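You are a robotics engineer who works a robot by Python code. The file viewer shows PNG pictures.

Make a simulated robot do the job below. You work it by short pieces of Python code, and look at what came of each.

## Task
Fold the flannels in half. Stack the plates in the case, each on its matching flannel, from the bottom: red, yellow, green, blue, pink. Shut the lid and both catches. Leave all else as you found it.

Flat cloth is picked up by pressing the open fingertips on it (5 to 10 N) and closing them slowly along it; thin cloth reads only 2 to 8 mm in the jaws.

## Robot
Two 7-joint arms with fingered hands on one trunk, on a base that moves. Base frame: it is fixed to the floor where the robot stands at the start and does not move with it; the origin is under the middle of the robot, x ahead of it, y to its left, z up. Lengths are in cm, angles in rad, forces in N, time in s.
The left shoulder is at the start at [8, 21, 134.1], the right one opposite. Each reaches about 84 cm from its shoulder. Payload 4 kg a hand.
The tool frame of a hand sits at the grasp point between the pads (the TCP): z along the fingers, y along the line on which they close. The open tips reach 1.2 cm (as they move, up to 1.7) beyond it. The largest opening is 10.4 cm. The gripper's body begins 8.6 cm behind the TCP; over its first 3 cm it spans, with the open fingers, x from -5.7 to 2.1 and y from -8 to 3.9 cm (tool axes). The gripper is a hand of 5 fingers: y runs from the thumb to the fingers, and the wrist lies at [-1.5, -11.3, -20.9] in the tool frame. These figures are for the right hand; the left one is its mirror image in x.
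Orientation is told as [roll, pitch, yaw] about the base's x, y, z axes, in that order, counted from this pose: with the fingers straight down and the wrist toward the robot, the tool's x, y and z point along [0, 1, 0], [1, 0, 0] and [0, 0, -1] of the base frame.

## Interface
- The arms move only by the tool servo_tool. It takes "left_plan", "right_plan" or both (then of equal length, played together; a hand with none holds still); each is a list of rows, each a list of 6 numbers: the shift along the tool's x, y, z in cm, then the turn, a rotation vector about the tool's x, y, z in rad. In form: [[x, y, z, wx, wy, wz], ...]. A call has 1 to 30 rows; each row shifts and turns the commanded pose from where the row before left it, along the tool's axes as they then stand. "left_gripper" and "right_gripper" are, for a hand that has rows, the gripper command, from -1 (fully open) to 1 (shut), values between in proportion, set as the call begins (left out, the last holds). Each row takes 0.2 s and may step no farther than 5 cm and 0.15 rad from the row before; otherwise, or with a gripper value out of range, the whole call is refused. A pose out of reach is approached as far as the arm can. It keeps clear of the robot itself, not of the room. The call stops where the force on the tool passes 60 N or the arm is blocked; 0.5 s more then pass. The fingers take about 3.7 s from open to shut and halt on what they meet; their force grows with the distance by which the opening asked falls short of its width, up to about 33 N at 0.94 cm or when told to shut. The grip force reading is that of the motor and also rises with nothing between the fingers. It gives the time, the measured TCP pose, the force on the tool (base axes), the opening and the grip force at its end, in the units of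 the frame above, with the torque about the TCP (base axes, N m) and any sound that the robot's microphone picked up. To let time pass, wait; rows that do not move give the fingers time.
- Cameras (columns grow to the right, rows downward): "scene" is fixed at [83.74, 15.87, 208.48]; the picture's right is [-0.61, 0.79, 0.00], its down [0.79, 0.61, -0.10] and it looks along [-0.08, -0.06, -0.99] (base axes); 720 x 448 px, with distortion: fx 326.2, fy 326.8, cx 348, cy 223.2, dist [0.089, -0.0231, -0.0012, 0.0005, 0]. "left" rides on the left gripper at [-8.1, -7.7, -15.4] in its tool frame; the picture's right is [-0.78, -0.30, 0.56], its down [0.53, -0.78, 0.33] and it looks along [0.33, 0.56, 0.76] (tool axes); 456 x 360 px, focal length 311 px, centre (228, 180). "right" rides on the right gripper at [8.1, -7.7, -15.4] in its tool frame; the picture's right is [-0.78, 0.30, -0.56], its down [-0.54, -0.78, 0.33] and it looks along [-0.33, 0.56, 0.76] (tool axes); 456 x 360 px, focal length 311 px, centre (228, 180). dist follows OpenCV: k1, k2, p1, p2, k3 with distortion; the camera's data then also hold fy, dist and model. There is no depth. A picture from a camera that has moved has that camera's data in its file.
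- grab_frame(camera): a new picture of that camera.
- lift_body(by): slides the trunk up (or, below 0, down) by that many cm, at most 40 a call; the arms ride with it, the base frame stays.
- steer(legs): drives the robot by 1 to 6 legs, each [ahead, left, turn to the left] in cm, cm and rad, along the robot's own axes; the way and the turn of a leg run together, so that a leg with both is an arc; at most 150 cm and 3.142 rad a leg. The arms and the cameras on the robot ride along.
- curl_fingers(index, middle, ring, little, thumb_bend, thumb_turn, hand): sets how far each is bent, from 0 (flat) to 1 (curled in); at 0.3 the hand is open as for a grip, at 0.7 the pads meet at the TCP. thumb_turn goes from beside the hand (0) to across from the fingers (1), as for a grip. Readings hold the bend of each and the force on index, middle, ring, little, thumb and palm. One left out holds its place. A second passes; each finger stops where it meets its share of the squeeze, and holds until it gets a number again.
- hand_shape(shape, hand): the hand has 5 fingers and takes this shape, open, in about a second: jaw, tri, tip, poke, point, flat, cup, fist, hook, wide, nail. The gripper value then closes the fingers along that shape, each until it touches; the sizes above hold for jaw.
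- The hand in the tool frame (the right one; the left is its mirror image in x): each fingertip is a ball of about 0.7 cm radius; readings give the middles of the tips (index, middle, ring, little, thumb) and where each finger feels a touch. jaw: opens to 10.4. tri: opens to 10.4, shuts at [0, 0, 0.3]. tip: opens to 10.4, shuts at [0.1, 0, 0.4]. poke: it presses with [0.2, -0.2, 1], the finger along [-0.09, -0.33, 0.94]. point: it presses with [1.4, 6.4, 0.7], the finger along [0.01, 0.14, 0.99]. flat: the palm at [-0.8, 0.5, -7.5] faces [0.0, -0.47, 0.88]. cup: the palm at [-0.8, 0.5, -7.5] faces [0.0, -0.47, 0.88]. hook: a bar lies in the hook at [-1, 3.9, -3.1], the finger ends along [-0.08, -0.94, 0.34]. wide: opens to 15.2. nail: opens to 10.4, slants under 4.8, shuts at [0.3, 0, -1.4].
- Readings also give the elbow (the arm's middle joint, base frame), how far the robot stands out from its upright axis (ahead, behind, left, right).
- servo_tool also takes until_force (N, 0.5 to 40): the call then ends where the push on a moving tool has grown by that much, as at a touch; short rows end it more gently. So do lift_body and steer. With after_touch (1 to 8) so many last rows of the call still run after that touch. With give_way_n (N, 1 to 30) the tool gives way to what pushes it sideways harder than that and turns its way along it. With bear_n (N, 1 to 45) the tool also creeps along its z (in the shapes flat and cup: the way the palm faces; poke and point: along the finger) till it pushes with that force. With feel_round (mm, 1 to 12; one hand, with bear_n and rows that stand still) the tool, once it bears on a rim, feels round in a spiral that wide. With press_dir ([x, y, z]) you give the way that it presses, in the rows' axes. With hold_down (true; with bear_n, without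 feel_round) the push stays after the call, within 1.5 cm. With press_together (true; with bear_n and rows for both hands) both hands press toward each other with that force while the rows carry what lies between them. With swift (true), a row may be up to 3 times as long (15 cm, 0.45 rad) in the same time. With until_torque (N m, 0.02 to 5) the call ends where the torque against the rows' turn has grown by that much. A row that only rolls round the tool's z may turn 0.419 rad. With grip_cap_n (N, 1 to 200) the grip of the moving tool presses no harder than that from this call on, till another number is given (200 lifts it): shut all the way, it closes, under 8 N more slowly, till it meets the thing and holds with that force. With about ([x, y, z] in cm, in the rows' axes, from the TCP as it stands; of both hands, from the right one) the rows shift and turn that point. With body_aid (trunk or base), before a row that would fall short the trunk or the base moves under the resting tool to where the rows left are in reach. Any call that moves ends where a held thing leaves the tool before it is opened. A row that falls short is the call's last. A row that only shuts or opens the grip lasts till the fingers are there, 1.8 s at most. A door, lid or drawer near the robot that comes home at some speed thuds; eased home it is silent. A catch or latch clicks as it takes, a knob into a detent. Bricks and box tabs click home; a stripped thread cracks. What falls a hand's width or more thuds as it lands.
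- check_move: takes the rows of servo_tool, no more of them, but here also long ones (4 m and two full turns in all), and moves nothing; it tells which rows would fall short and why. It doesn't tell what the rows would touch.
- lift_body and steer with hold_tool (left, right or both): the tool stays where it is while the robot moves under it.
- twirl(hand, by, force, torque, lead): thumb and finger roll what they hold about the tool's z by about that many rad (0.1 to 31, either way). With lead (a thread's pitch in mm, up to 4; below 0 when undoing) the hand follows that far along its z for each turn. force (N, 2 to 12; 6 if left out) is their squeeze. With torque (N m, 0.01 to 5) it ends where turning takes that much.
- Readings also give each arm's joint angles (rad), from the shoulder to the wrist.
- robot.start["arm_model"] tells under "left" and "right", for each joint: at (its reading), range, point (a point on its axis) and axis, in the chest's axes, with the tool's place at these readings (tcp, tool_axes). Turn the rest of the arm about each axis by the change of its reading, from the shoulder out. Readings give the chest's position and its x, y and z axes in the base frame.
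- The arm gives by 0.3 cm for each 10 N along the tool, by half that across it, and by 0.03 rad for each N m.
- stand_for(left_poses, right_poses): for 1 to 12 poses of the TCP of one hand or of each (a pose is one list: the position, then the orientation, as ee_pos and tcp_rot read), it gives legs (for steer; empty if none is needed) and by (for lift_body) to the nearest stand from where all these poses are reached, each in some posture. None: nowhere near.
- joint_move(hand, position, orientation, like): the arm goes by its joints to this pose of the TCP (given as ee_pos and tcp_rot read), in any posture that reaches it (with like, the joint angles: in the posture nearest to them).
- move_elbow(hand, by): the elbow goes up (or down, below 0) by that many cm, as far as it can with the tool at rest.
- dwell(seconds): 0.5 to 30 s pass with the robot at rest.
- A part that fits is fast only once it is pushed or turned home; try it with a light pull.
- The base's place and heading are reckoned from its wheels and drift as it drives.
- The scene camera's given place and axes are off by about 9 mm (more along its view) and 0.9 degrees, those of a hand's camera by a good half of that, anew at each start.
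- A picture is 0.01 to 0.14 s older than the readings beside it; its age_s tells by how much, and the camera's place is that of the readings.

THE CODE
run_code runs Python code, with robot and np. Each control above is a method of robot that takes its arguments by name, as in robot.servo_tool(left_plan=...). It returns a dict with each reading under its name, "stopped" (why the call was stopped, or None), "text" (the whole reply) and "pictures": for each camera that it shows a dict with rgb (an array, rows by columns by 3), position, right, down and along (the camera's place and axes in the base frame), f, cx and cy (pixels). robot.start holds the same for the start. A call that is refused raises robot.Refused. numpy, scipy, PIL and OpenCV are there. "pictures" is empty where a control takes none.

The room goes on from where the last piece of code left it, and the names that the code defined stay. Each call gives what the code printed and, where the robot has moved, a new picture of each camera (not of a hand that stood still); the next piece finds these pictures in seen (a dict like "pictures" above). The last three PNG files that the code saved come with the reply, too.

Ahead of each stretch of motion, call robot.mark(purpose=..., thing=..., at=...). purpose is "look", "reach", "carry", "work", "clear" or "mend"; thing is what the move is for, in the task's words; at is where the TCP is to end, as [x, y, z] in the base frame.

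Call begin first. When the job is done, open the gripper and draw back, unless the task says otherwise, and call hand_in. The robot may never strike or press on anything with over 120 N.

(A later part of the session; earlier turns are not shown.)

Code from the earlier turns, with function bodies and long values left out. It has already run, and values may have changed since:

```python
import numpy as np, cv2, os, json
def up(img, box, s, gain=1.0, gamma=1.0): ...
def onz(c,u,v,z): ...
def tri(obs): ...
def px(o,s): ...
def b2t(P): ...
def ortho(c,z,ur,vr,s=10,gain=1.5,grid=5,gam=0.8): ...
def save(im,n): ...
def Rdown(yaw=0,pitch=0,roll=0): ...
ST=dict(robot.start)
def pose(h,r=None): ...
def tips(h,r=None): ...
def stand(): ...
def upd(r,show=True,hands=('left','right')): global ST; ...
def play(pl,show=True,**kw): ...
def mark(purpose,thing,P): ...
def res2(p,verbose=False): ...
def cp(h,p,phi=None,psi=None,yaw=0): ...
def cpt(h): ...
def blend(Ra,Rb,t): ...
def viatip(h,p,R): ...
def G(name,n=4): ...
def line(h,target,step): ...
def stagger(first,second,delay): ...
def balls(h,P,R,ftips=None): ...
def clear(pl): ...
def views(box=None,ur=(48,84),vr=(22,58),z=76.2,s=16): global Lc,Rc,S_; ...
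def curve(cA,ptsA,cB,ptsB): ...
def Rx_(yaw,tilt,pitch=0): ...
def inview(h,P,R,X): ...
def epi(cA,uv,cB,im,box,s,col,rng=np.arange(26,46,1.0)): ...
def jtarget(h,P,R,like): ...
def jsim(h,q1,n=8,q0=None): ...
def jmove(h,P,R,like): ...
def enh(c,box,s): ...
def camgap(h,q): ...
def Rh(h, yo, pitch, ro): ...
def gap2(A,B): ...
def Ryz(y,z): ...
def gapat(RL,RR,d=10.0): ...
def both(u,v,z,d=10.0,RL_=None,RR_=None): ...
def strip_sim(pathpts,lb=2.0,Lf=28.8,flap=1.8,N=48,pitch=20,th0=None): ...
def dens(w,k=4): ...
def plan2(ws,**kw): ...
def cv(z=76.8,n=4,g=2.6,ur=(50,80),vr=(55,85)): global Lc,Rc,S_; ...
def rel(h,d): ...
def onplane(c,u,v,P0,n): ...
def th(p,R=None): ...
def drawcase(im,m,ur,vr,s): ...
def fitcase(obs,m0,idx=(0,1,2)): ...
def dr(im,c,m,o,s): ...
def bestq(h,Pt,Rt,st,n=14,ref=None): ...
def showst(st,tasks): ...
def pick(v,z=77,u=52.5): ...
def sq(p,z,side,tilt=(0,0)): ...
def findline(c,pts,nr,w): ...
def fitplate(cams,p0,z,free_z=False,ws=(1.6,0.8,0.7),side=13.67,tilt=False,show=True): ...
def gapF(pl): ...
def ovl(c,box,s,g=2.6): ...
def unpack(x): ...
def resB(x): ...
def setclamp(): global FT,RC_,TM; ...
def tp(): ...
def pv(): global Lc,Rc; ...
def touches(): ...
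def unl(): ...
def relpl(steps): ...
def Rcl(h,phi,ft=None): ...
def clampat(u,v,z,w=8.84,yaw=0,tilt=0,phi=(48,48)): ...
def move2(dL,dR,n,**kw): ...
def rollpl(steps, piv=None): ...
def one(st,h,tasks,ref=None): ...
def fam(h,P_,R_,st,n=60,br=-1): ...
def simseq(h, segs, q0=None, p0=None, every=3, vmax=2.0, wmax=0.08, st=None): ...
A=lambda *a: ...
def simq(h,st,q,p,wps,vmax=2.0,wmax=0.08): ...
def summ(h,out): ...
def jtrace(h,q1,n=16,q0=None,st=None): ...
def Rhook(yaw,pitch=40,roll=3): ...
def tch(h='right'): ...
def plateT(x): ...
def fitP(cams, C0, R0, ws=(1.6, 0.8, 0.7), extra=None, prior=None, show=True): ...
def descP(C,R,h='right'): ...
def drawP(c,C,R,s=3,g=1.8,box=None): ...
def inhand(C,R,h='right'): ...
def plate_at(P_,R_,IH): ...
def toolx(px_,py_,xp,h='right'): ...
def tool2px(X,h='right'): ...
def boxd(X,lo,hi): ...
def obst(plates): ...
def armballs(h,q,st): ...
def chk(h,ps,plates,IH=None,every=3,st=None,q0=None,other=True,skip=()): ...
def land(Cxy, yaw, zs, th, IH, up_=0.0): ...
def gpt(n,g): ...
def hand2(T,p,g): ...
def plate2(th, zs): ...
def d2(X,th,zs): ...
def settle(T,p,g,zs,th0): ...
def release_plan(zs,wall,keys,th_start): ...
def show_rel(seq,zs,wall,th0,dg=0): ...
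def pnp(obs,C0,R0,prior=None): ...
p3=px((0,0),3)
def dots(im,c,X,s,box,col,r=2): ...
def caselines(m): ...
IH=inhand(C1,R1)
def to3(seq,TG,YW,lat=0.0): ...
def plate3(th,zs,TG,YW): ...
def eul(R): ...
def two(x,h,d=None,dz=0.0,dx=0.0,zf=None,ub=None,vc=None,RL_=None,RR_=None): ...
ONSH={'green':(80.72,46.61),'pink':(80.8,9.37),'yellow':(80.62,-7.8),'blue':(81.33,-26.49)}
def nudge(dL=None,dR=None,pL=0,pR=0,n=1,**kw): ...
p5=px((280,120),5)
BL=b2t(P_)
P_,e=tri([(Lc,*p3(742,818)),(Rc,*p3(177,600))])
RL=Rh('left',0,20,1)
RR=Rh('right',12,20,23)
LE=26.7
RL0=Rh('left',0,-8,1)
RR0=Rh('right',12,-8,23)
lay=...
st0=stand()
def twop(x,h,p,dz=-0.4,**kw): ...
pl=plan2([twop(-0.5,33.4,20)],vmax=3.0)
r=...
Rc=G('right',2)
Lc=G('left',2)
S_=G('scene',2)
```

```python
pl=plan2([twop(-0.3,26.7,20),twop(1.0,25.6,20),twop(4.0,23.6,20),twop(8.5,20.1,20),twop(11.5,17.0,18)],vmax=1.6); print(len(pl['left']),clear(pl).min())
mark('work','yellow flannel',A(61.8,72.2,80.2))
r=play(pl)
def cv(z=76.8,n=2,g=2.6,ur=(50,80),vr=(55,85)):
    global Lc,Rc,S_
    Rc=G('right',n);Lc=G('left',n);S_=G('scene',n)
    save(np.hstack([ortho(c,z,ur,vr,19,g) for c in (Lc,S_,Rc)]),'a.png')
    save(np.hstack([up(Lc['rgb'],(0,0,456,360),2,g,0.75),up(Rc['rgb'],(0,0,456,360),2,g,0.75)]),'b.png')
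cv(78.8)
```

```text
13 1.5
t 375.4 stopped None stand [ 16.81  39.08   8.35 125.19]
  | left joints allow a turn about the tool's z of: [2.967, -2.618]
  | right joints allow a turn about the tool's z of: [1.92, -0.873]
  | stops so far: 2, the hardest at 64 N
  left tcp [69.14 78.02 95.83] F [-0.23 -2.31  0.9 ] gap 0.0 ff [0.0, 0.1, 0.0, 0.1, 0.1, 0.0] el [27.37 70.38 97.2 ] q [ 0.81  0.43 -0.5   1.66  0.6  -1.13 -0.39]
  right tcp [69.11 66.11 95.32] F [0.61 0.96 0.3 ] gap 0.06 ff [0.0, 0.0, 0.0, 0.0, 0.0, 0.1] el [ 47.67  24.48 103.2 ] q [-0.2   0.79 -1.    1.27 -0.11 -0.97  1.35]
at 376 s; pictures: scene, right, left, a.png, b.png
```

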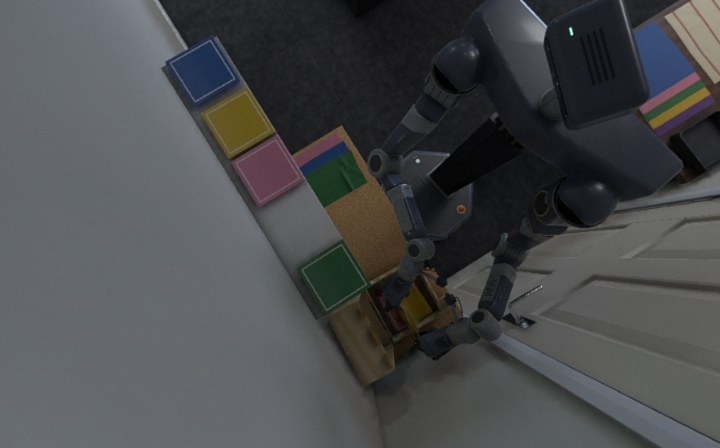

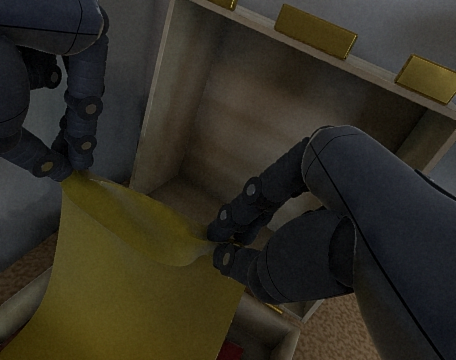

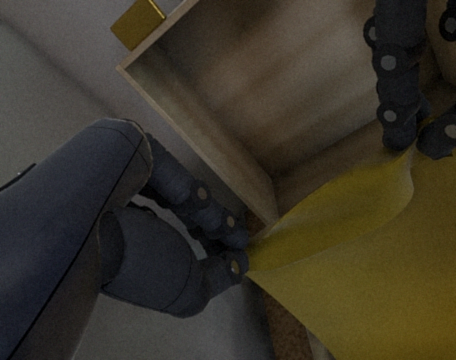

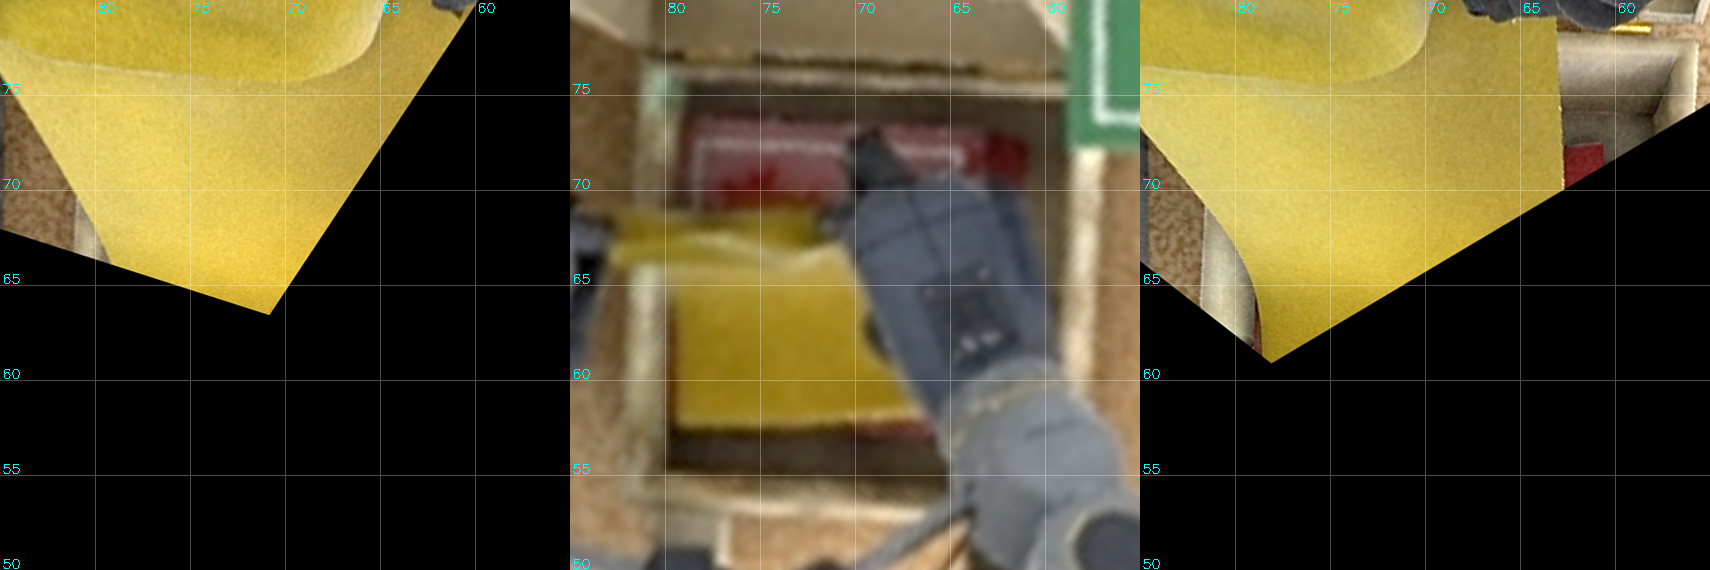

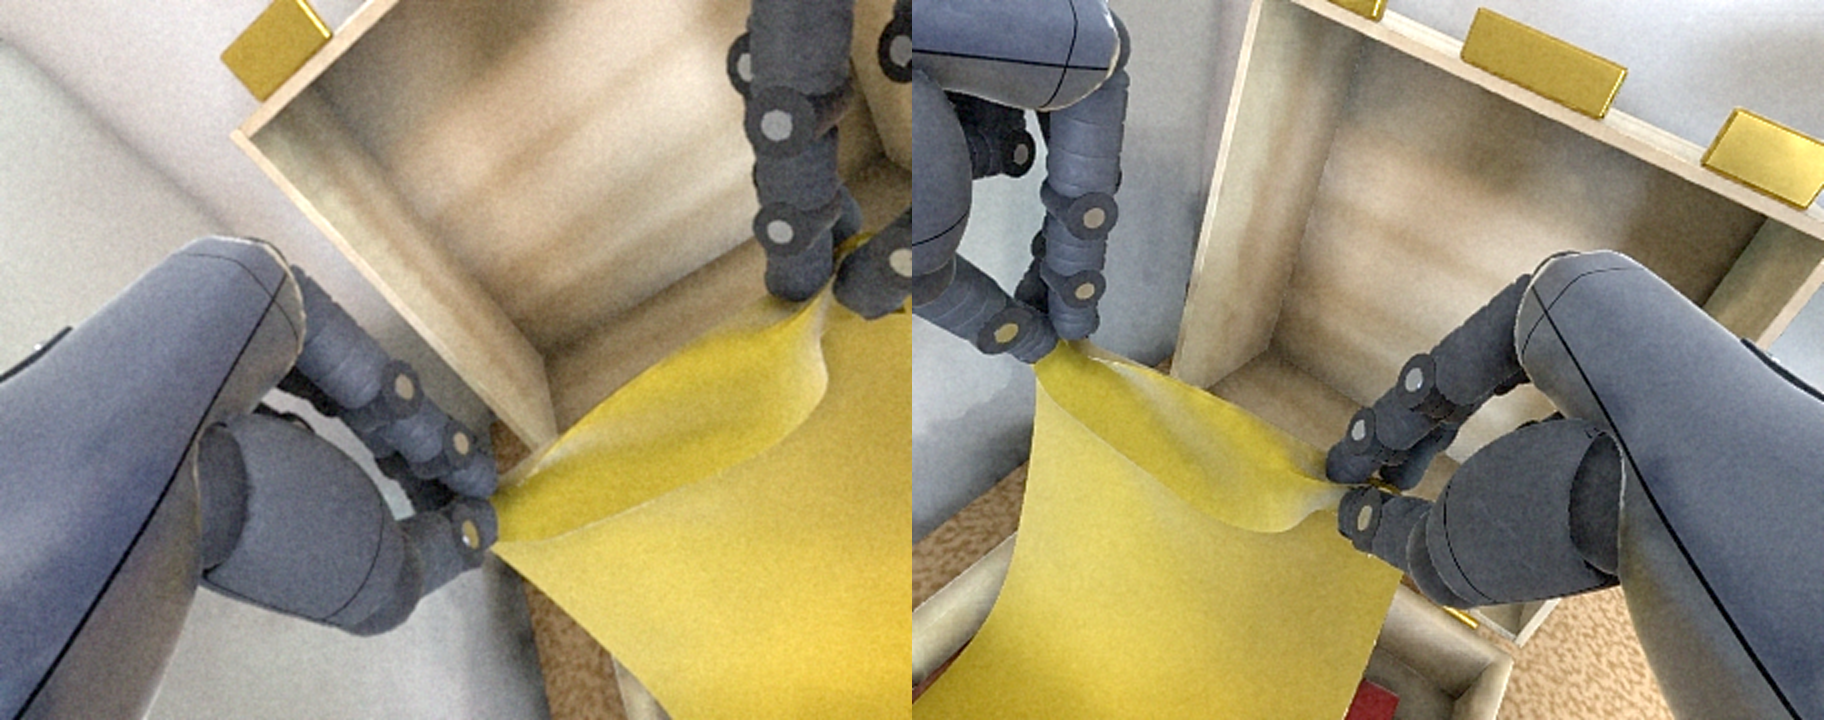

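```python
pl=plan2([twop(10.6,12,11),twop(7.6,7.4,3),twop(4.6,4.2,-2)],vmax=1.8); print(len(pl['left']),clear(pl).min())
chk('left',pl['left'],ONSH,None,every=30,other=False); chk('right',pl['right'],ONSH,None,every=30,other=False)
r=play(pl)
cv(79.2); save(up(Lc['rgb'],(0,0,456,360),3,2.6,0.75),'b.png'); save(up(Rc['rgb'],(0,0,456,360),3,2.6,0.75),'c.png')
```

```text
11 1.5
 0 [69.1 78.1 95.3] q [ 0.8  0.4 -0.5  1.6  0.6 -1.1 -0.4] dq0.04  hand 3.7 side#2 
 9 [62.6 78.2 83.4] q [ 0.8  0.3 -0.6  1.5  0.4 -1.2 -0.4] dq0.02  hand 0.9 cL#8 
10 [62.2 78.2 83.1] q [ 0.8  0.3 -0.6  1.5  0.4 -1.2 -0.4] dq0.01  hand 0.5 cL#8 
 0 [69.1 66.1 94.8] q [-0.2  0.8 -1.   1.2 -0.1 -0.9  1.3] dq0.03  hand 5.0 lidmid#6 
10 [62.2 66.2 82.6] q [-0.2  0.7 -1.   1.1  0.1 -0.8  1.3] dq0.01  hand 3.9 cR#6 
t 378.2 stopped None stand [ 16.81  39.08   8.35 125.14]
  | left joints allow a turn about the tool's z of: [2.443, -3.316]
  | right joints allow a turn about the tool's z of: [1.396, -0.698]
  | stops so far: 2, the hardest at 64 N
  left tcp [62.1  78.22 83.08] F [ 0.71 -1.98 -0.2 ] gap 0.0 ff [0.0, 0.1, 0.0, 0.0, 0.1, 0.1] el [25.2  67.87 96.1 ] q [ 0.84  0.32 -0.53  1.51  0.44 -1.25 -0.45]
  right tcp [62.12 66.19 82.69] F [-0.16  3.13  0.6 ] gap 0.06 ff [0.1, 0.1, 0.0, 0.0, 0.0, 0.0] el [ 44.76  24.57 100.9 ] q [-0.25  0.67 -0.98  1.1   0.13 -0.87  1.35]
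at 378 s; pictures: scene, right, left, a.png, b.png, c.png
```

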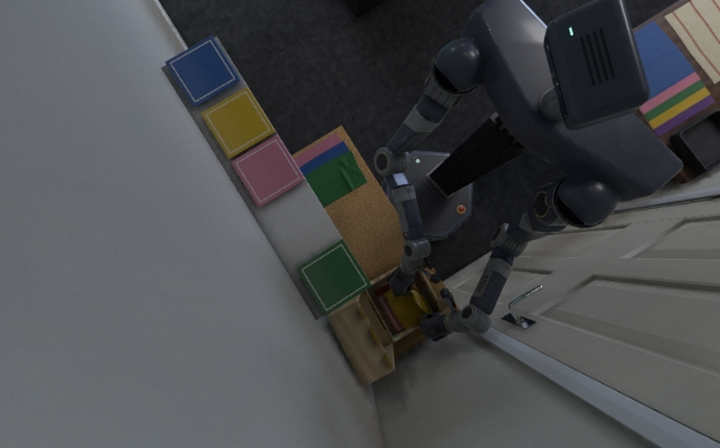

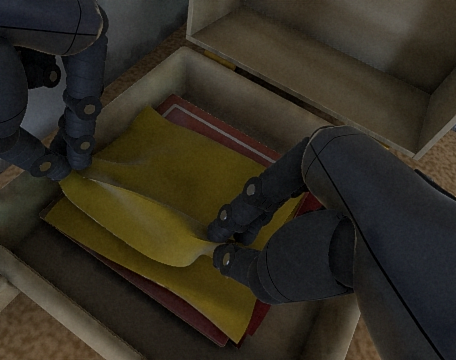

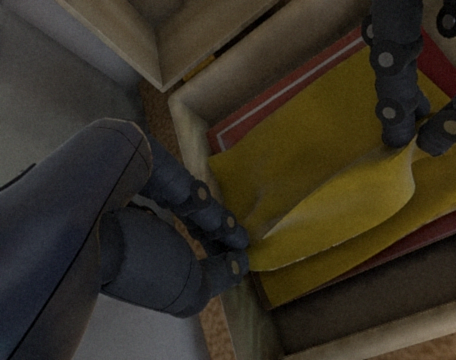

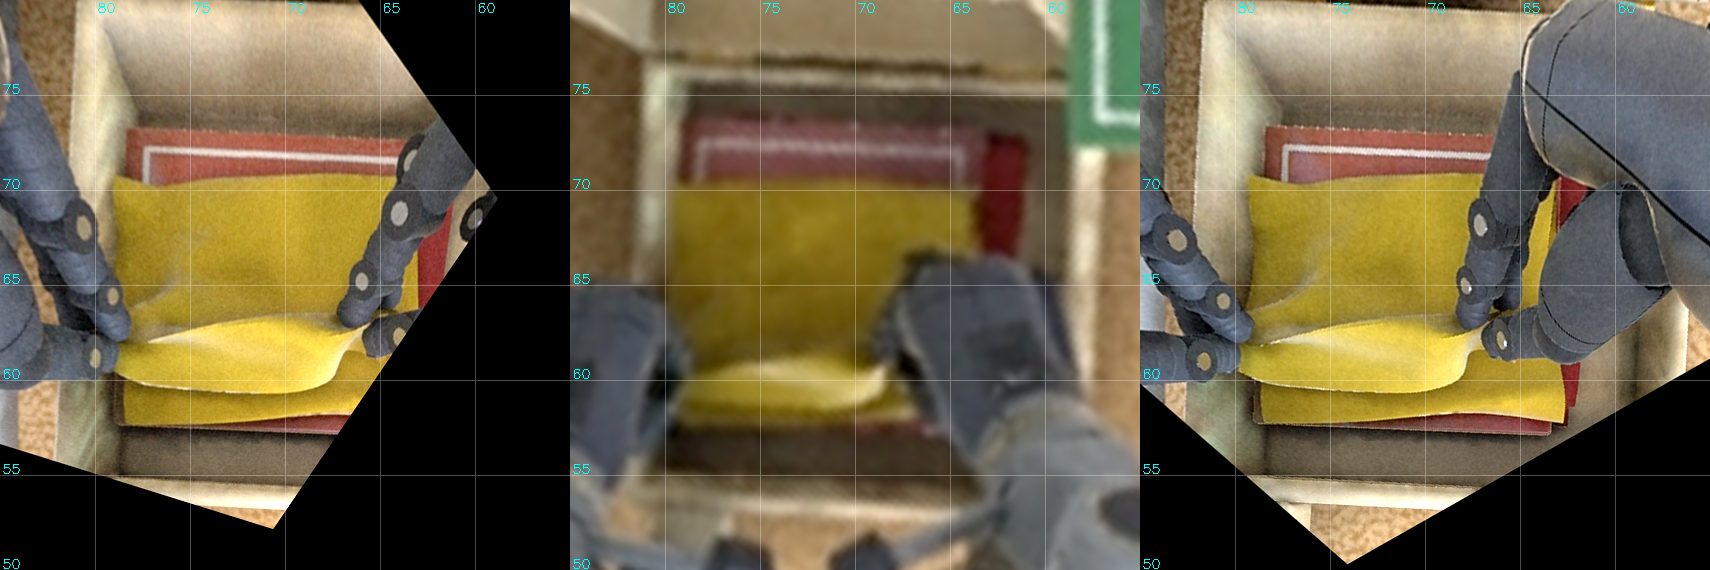

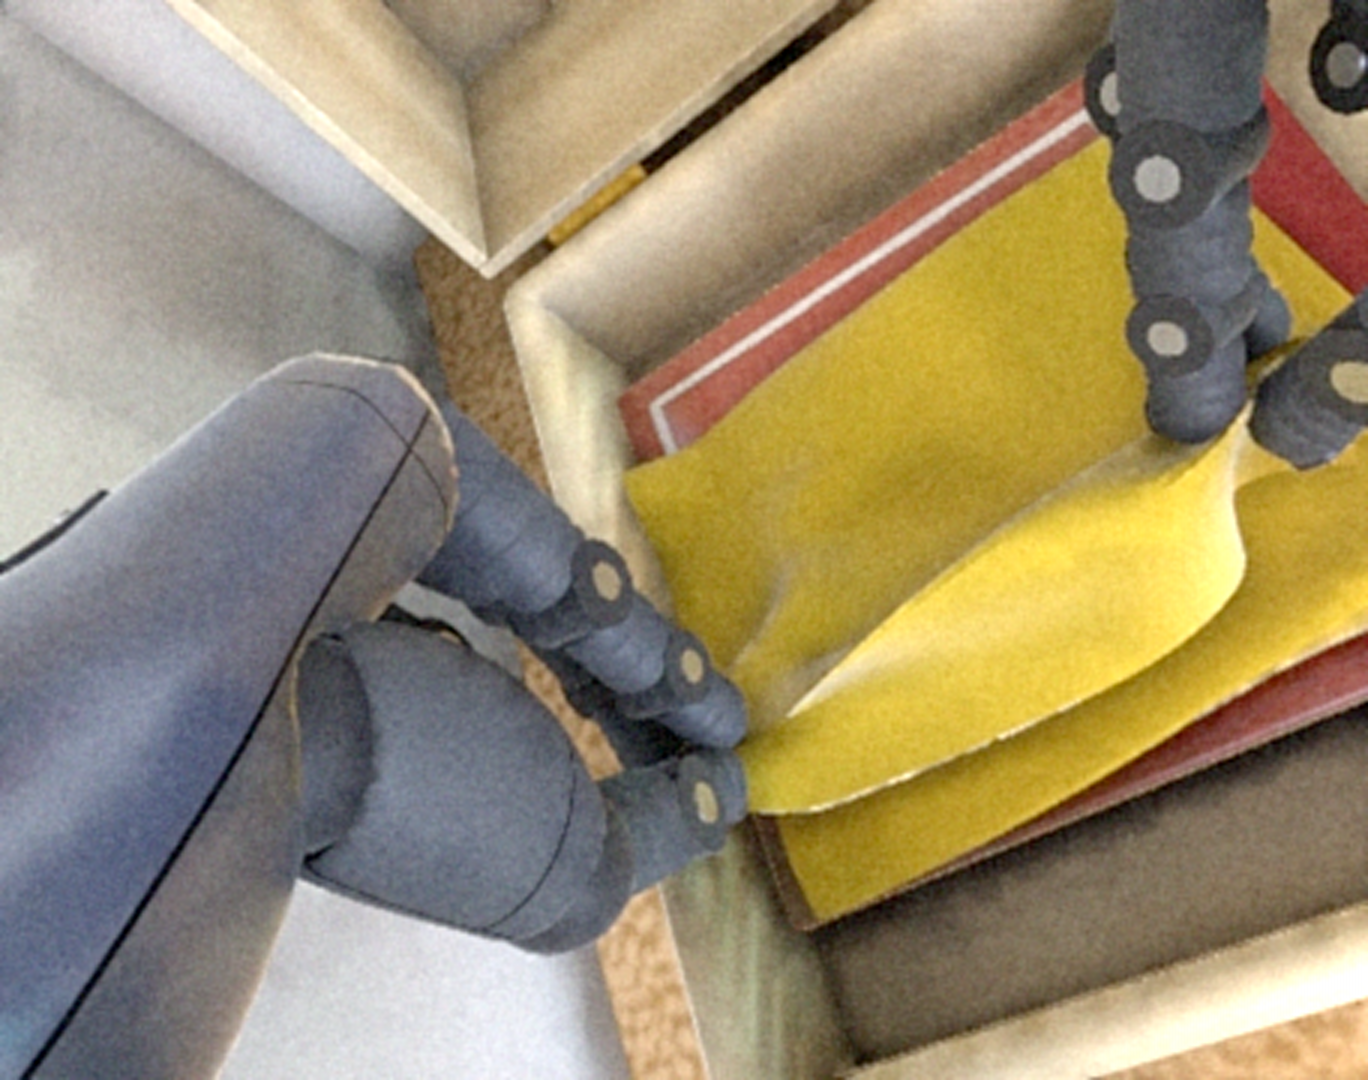

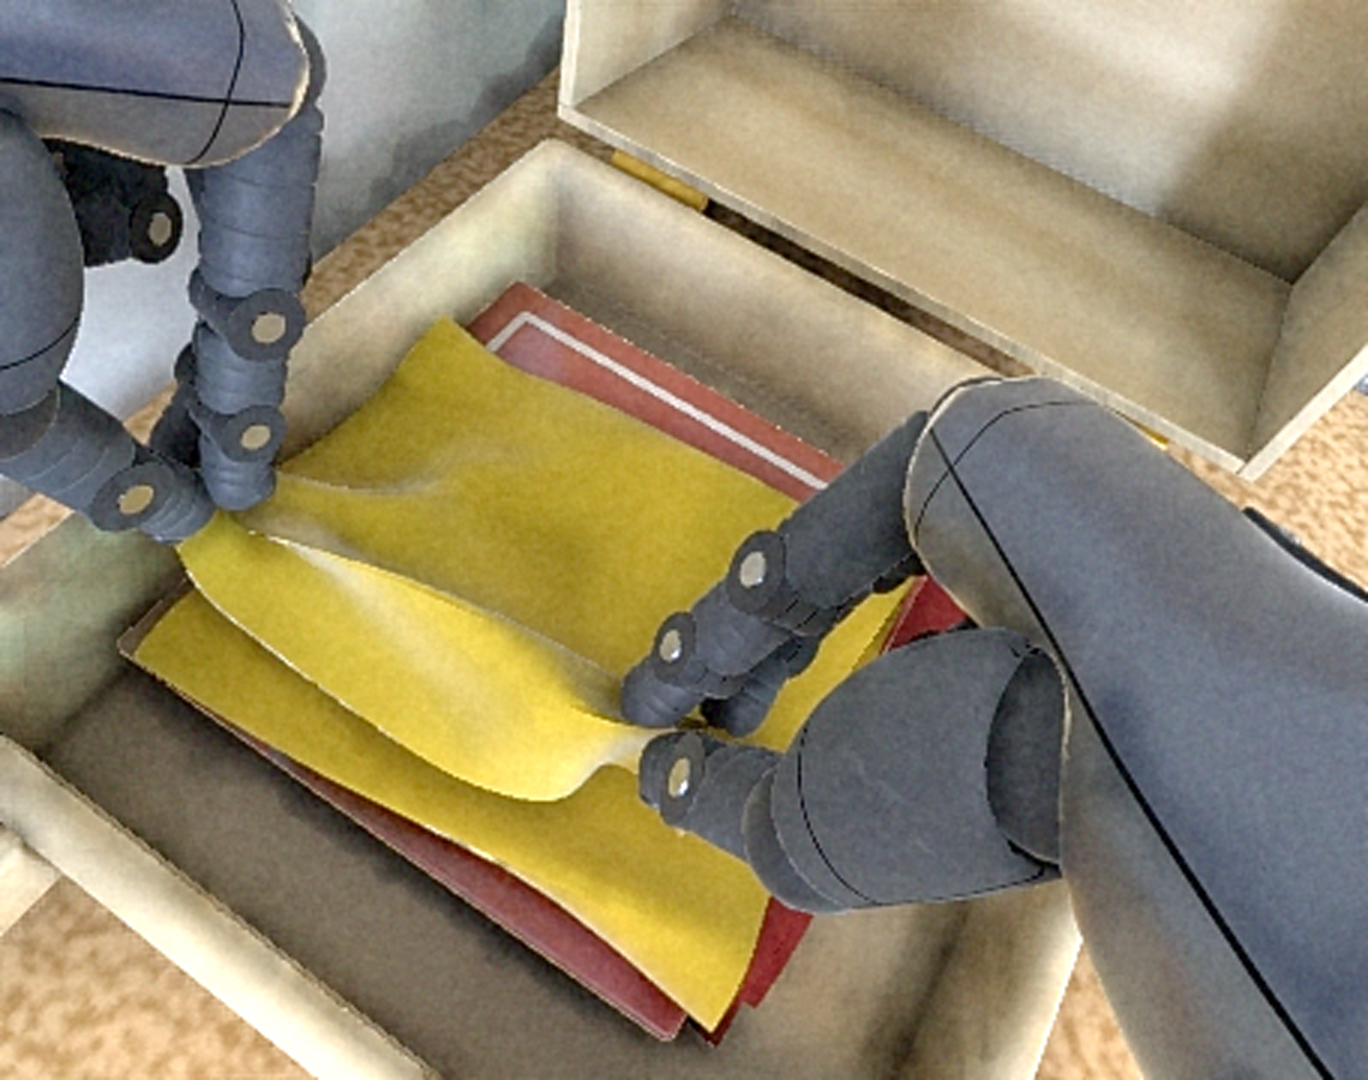

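```python
mark('mend','yellow flannel',A(64,71.8,81.5))
pl=plan2([twop(9.6,9.6,6),twop(12.0,10.3,8),twop(13.2,9.6,8),twop(10,6.4,2,vc=72.0),twop(6.6,3.0,-3,vc=71.7)],vmax=1.8); print(len(pl['left']),clear(pl).min())
chk('left',pl['left'],ONSH,None,every=30,other=False); chk('right',pl['right'],ONSH,None,every=30,other=False)
r=play(pl)
cv(79.2); save(up(Lc['rgb'],(0,0,456,360),3,2.6,0.75),'b.png'); save(up(Rc['rgb'],(0,0,456,360),3,2.6,0.75),'c.png')
```

```text
14 1.5
 0 [62.4 78.2 83.6] q [ 0.8  0.3 -0.5  1.5  0.4 -1.2 -0.4] dq0.02  hand 1.0 cL#8 
11 [65.5 77.8 83.2] q [ 0.8  0.4 -0.6  1.4  0.5 -1.2 -0.4] dq0.03  hand 0.8 cL#8 
12 [64.6 77.7 82.3] q [ 0.8  0.4 -0.6  1.4  0.4 -1.2 -0.4] dq0.02  hand 0.3 cL#8 
13 [64.2 77.7 81.8] q [ 0.8  0.4 -0.6  1.4  0.4 -1.2 -0.4] dq0.01  hand 0.2 cL#8 
 0 [62.4 66.2 83.2] q [-0.2  0.7 -1.   1.1  0.1 -0.9  1.3] dq0.02  hand 4.5 cR#6 
13 [64.2 65.7 81.4] q [-0.2  0.7 -1.   1.   0.2 -0.8  1.3] dq0.01  hand 2.6 cR#6 
t 381.6 stopped None stand [ 16.81  39.08   8.35 125.16]
  | left joints allow a turn about the tool's z of: [1.745, -2.793]
  | right joints allow a turn about the tool's z of: [1.222, -0.524]
  | stops so far: 2, the hardest at 64 N
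  left tcp [64.23 77.76 81.79] F [ 1.15 -2.03 -0.6 ] gap 0.0 ff [0.0, 0.0, 0.0, 0.0, 0.0, 0.1] el [26.4  68.96 96.6 ] q [ 0.8   0.37 -0.56  1.42  0.44 -1.18 -0.4 ]
  right tcp [64.19 65.74 81.47] F [-0.    1.49  0.7 ] gap 0.06 ff [0.0, 0.0, 0.0, 0.0, 0.1, 0.0] el [ 45.52  24.53 101.4 ] q [-0.24  0.7  -0.98  1.02  0.21 -0.8   1.3 ]
at 382 s; pictures: scene, right, left, a.png, b.png, c.png
```

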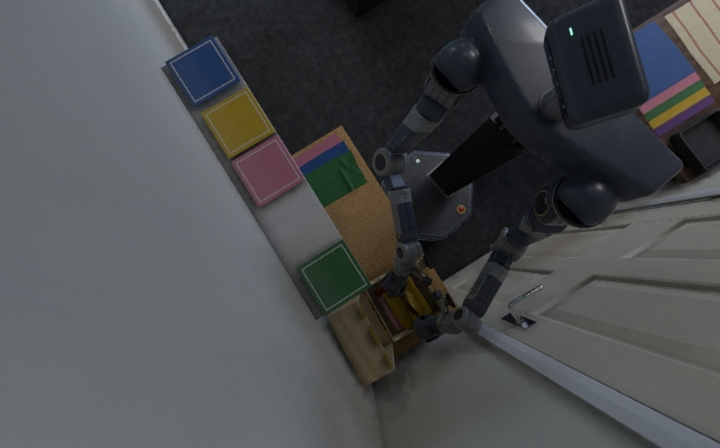

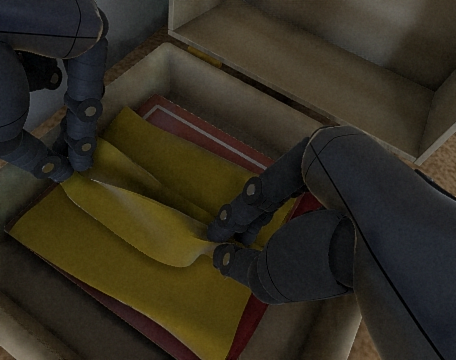

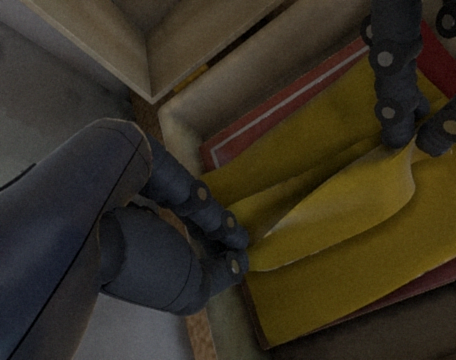

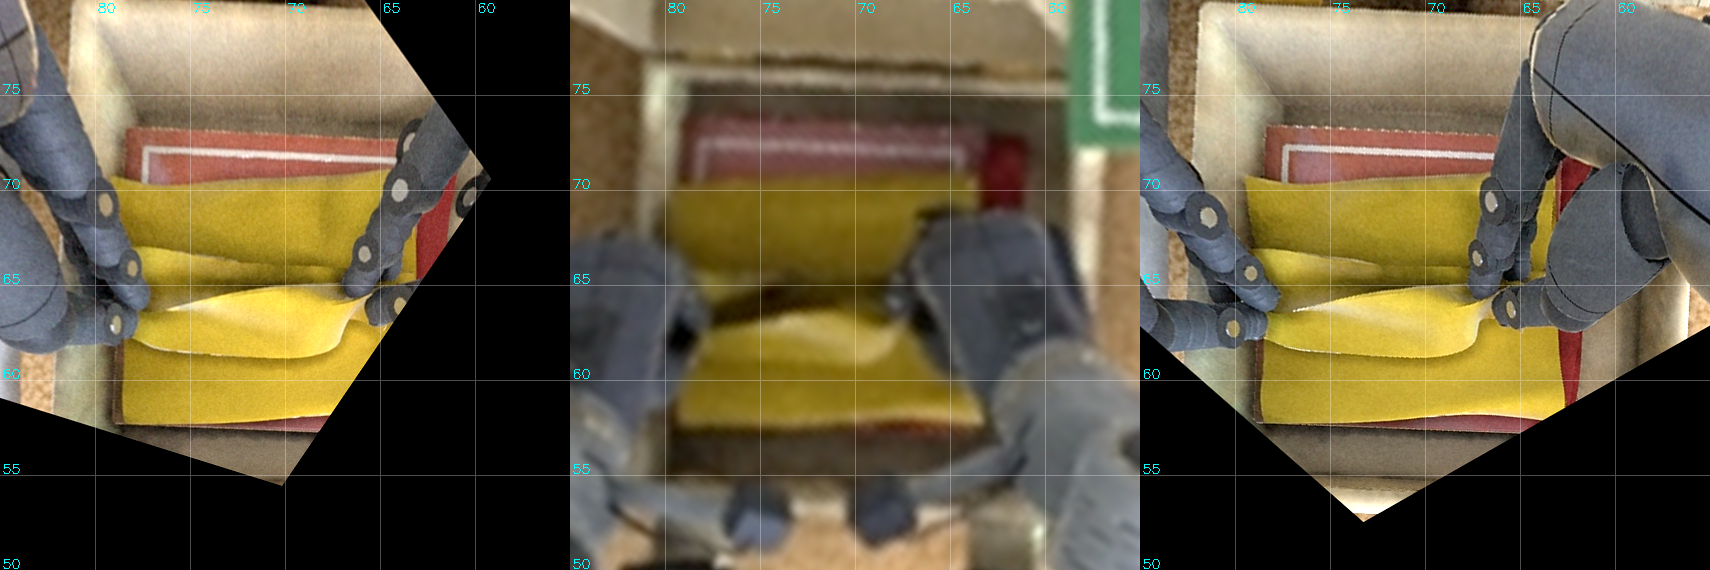

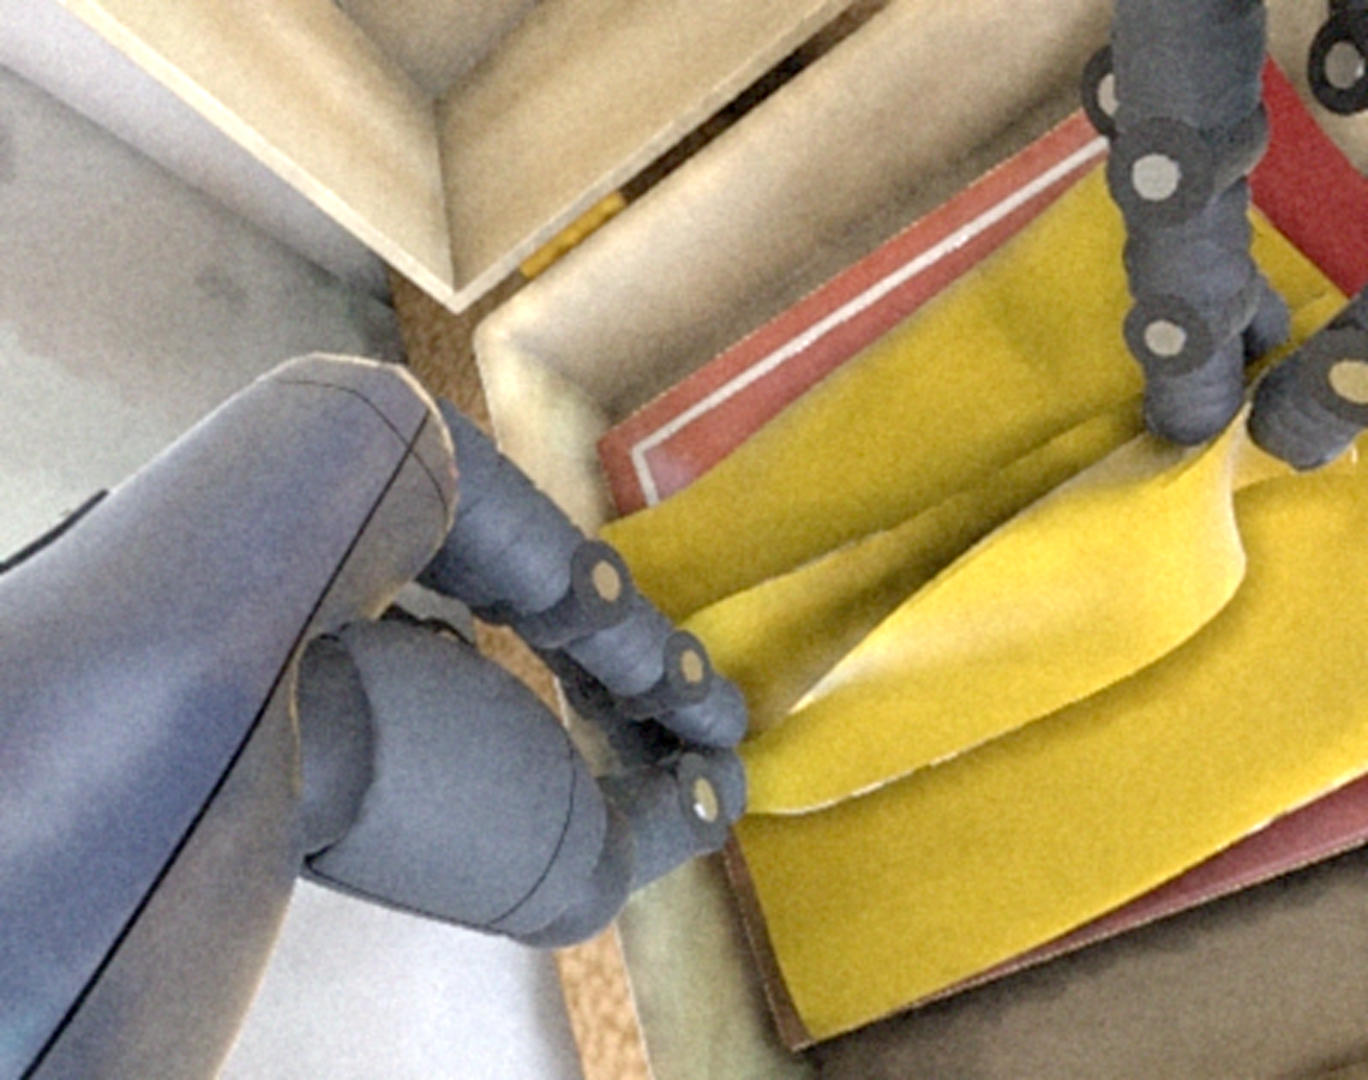

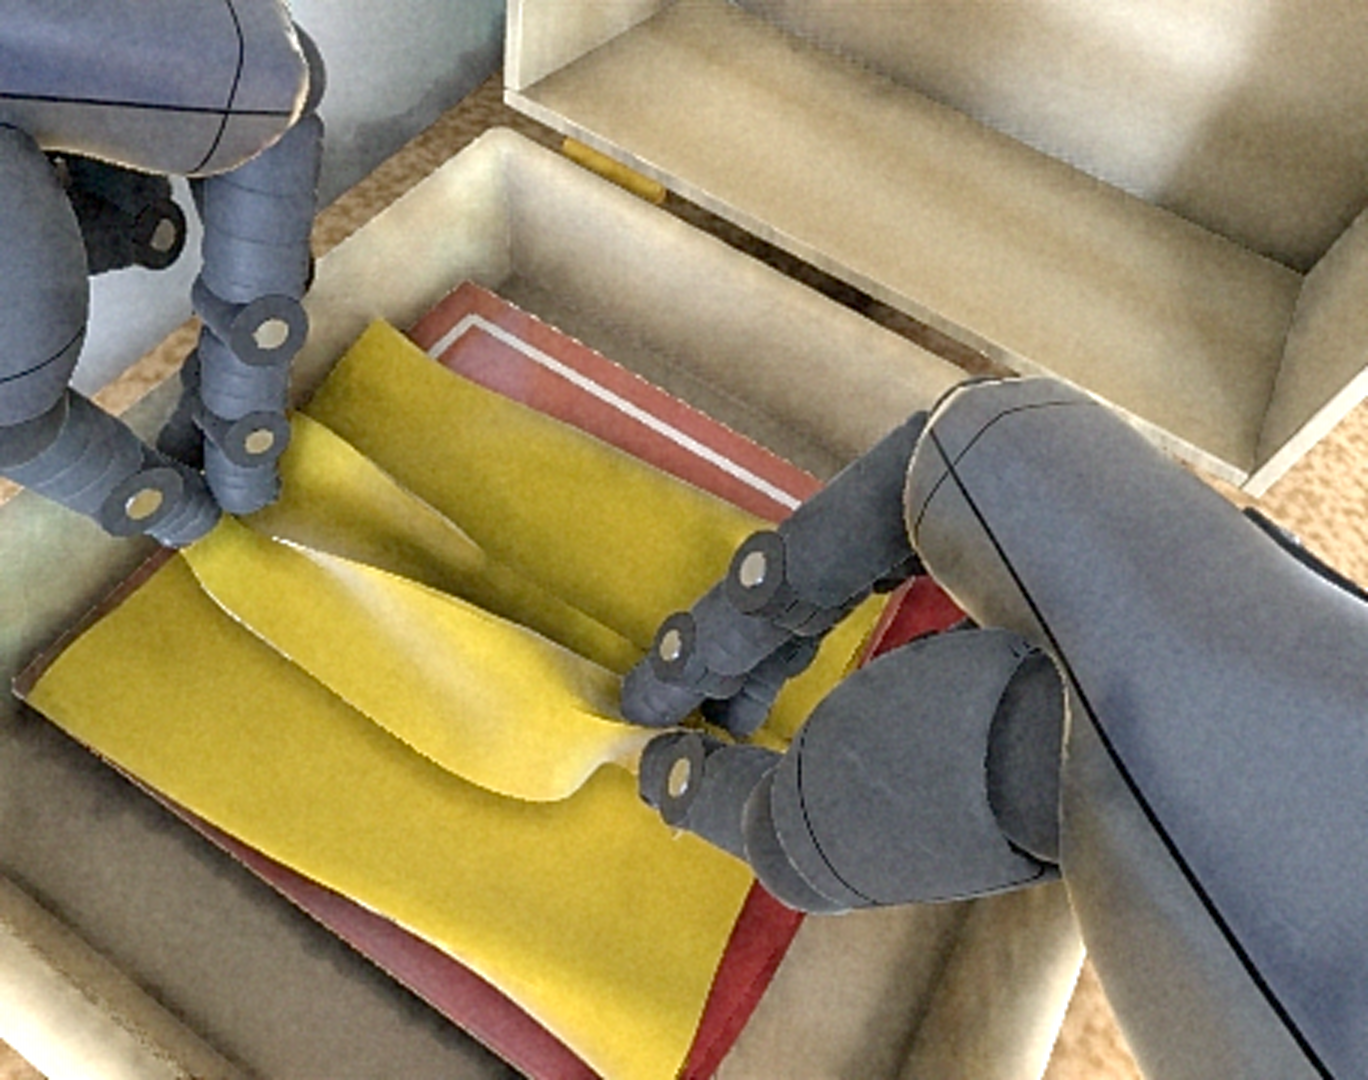

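```python
pl=plan2([twop(7.2,7.5,3),twop(10,12.3,10),twop(13.5,14.0,17),twop(16.4,13.2,20),twop(16.7,11.6,20)],vmax=1.7); print(len(pl['left']),clear(pl).min())
chk('left',pl['left'],ONSH,None,every=30,other=False); chk('right',pl['right'],ONSH,None,every=30,other=False)
r=play(pl)
cv(78.9); save(ortho(S_,78.9,(52,82),(55,85),30,2.6),'a.png')
```

```text
14 1.5
 0 [64.2 77.8 82.3] q [ 0.8  0.4 -0.6  1.4  0.4 -1.2 -0.4] dq0.01  hand 0.2 cL#8 
12 [74.3 78.2 91. ] q [ 0.7  0.5 -0.5  1.4  0.6 -0.9 -0.4] dq0.04  hand 0.9 lidmid#6 
13 [74.3 78.2 90.5] q [ 0.7  0.5 -0.5  1.4  0.6 -0.9 -0.4] dq0.01  hand 0.9 lidmid#6 
 0 [64.2 65.8 82. ] q [-0.2  0.7 -1.   1.   0.2 -0.8  1.3] dq0.01  hand 3.2 cR#6 
11 [74.  66.2 91.7] q [-0.2  0.8 -1.   1.  -0.1 -0.7  1.4] dq0.06  hand 0.0 lidmid#6 
12 [74.3 66.2 90.6] q [-0.2  0.8 -1.   1.  -0.1 -0.7  1.4] dq0.04  hand -0.3 lidmid#6 
13 [74.3 66.2 90.1] q [-0.2  0.8 -1.   1.  -0.1 -0.7  1.4] dq0.02  hand -0.3 lidmid#6 
t 382.7 stopped stopped in row 4 (left hand): the held thing left the tool; the commanded pose is now the measured one stand [ 16.81  39.08   8.35 125.15]
  | left joints allow a turn about the tool's z of: [2.618, -3.316]
  | right joints allow a turn about the tool's z of: [1.396, -0.698]
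  | stops so far: 2, the hardest at 64 N
  | stopped in row 4 (left hand): the held thing left the tool; the commanded pose is now the measured one
  left tcp [64.67 78.14 85.9 ] F [ 1.21 -3.07 -1.5 ] gap 0.06 ff [0.0, 0.0, 0.0, 0.1, 0.1, 0.0] el [26.03 68.82 96.5 ] q [ 0.82  0.36 -0.53  1.53  0.48 -1.21 -0.42]
  right tcp [64.79 66.14 85.49] F [-0.26  1.61  0.7 ] gap 0.06 ff [0.0, 0.0, 0.0, 0.1, 0.0, 0.0] el [ 45.68  24.38 101.5 ] q [-0.22  0.7  -0.98  1.13  0.11 -0.87  1.33]
at 383 s; pictures: scene, right, left, b.png, a.png
```

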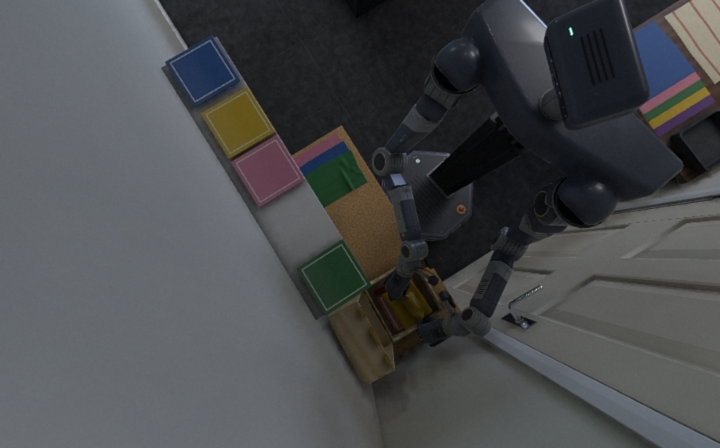

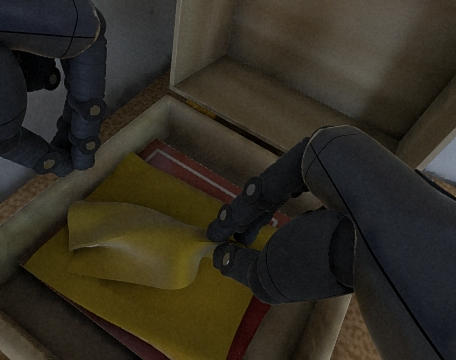

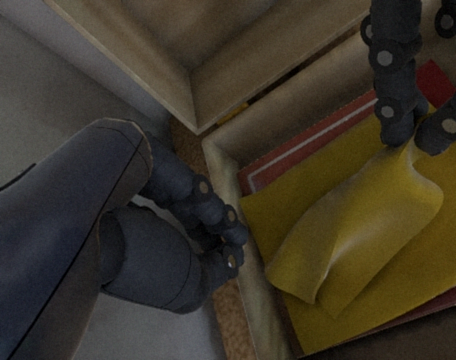

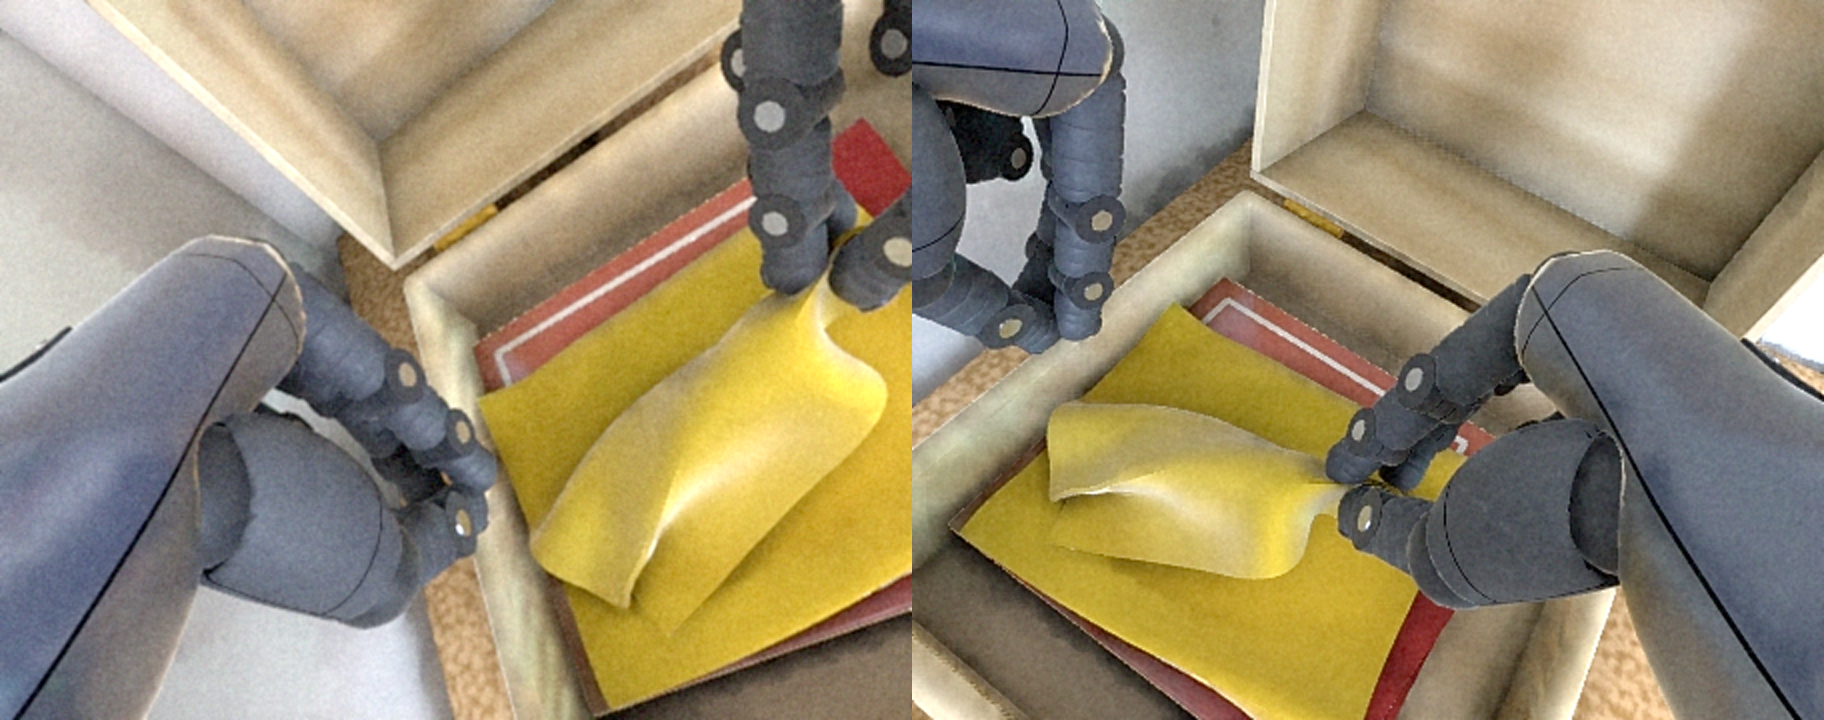

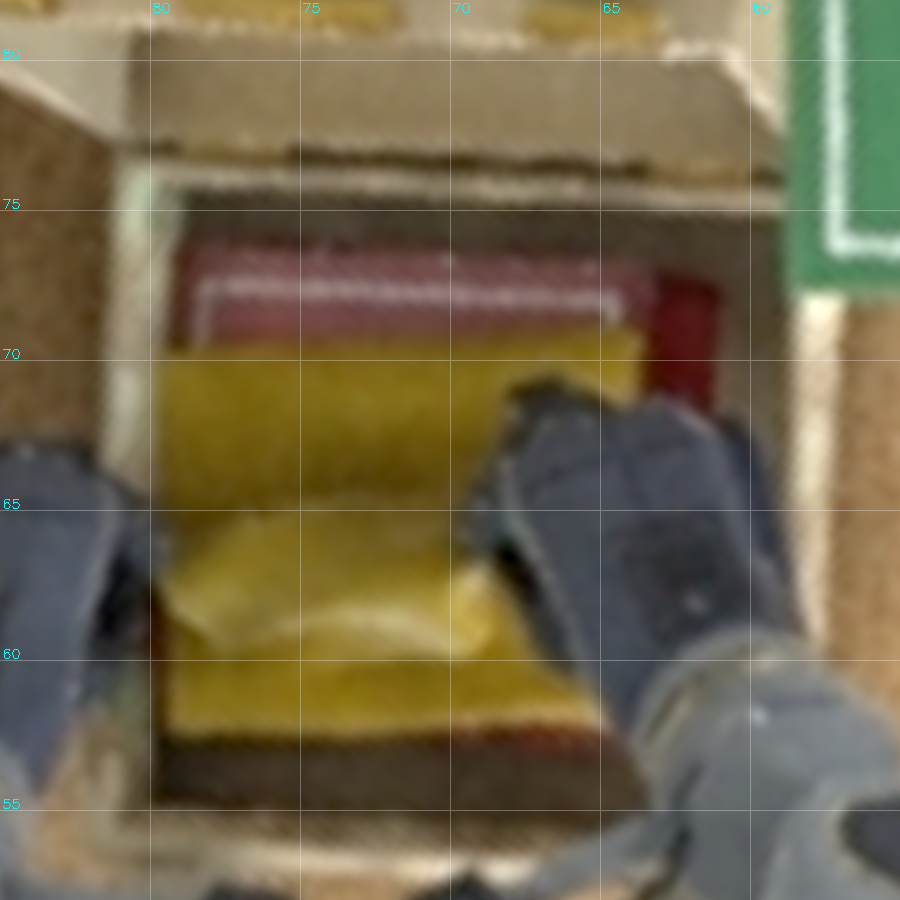

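```python
Rc=G('right',4);Lc=G('left',4)
bl=(230,150,456,360); br=(40,150,266,360)
save(up(Lc['rgb'],bl,6,2.6,0.8),'b.png'); save(up(Rc['rgb'],br,6,2.6,0.8),'c.png')
p2=px((0,0),2)
for nm,a,b in (('corner',(668,637),(140,545)),('ridge left end',(628,606),(139,497)),('rear bend',(532,545),(138,408)),('ridge mid',(668,510),(225,480)),('fold left',(481,402),(263,302)),('lower left',(601,708),(50,526))):
    P_,e=tri([(Lc,*p2(*a)),(Rc,*p2(*b))]); print(nm,b2t(P_),e)
print(tips('right')[[0,1,4]])
```

```text
corner [59.18 75.91 78.14] [array([-0.5, -0.8]), array([-0.5,  0.6])]
ridge left end [60.08 75.98 80.81] [array([-0.7, -1.2]), array([-0.7,  1. ])]
rear bend [62.32 77.46 82.79] [array([1.1, 1.3]), array([ 0.6, -1.4])]
ridge mid [61.63 73.16 82.73] [array([-1.1, -1.5]), array([-0.8,  1.4])]
fold left [69.89 78.52 80.26] [array([-1.1, -1.1]), array([-0.4,  1.4])]
lower left [57.98 78.96 78.5 ] [array([-0.5, -1.1]), array([-0.7,  0.8])]
[[64.9  67.15 85.52]
 [66.01 65.7  84.84]
 [63.94 66.08 85.15]]
at 383 s; pictures: b.png, c.png
```

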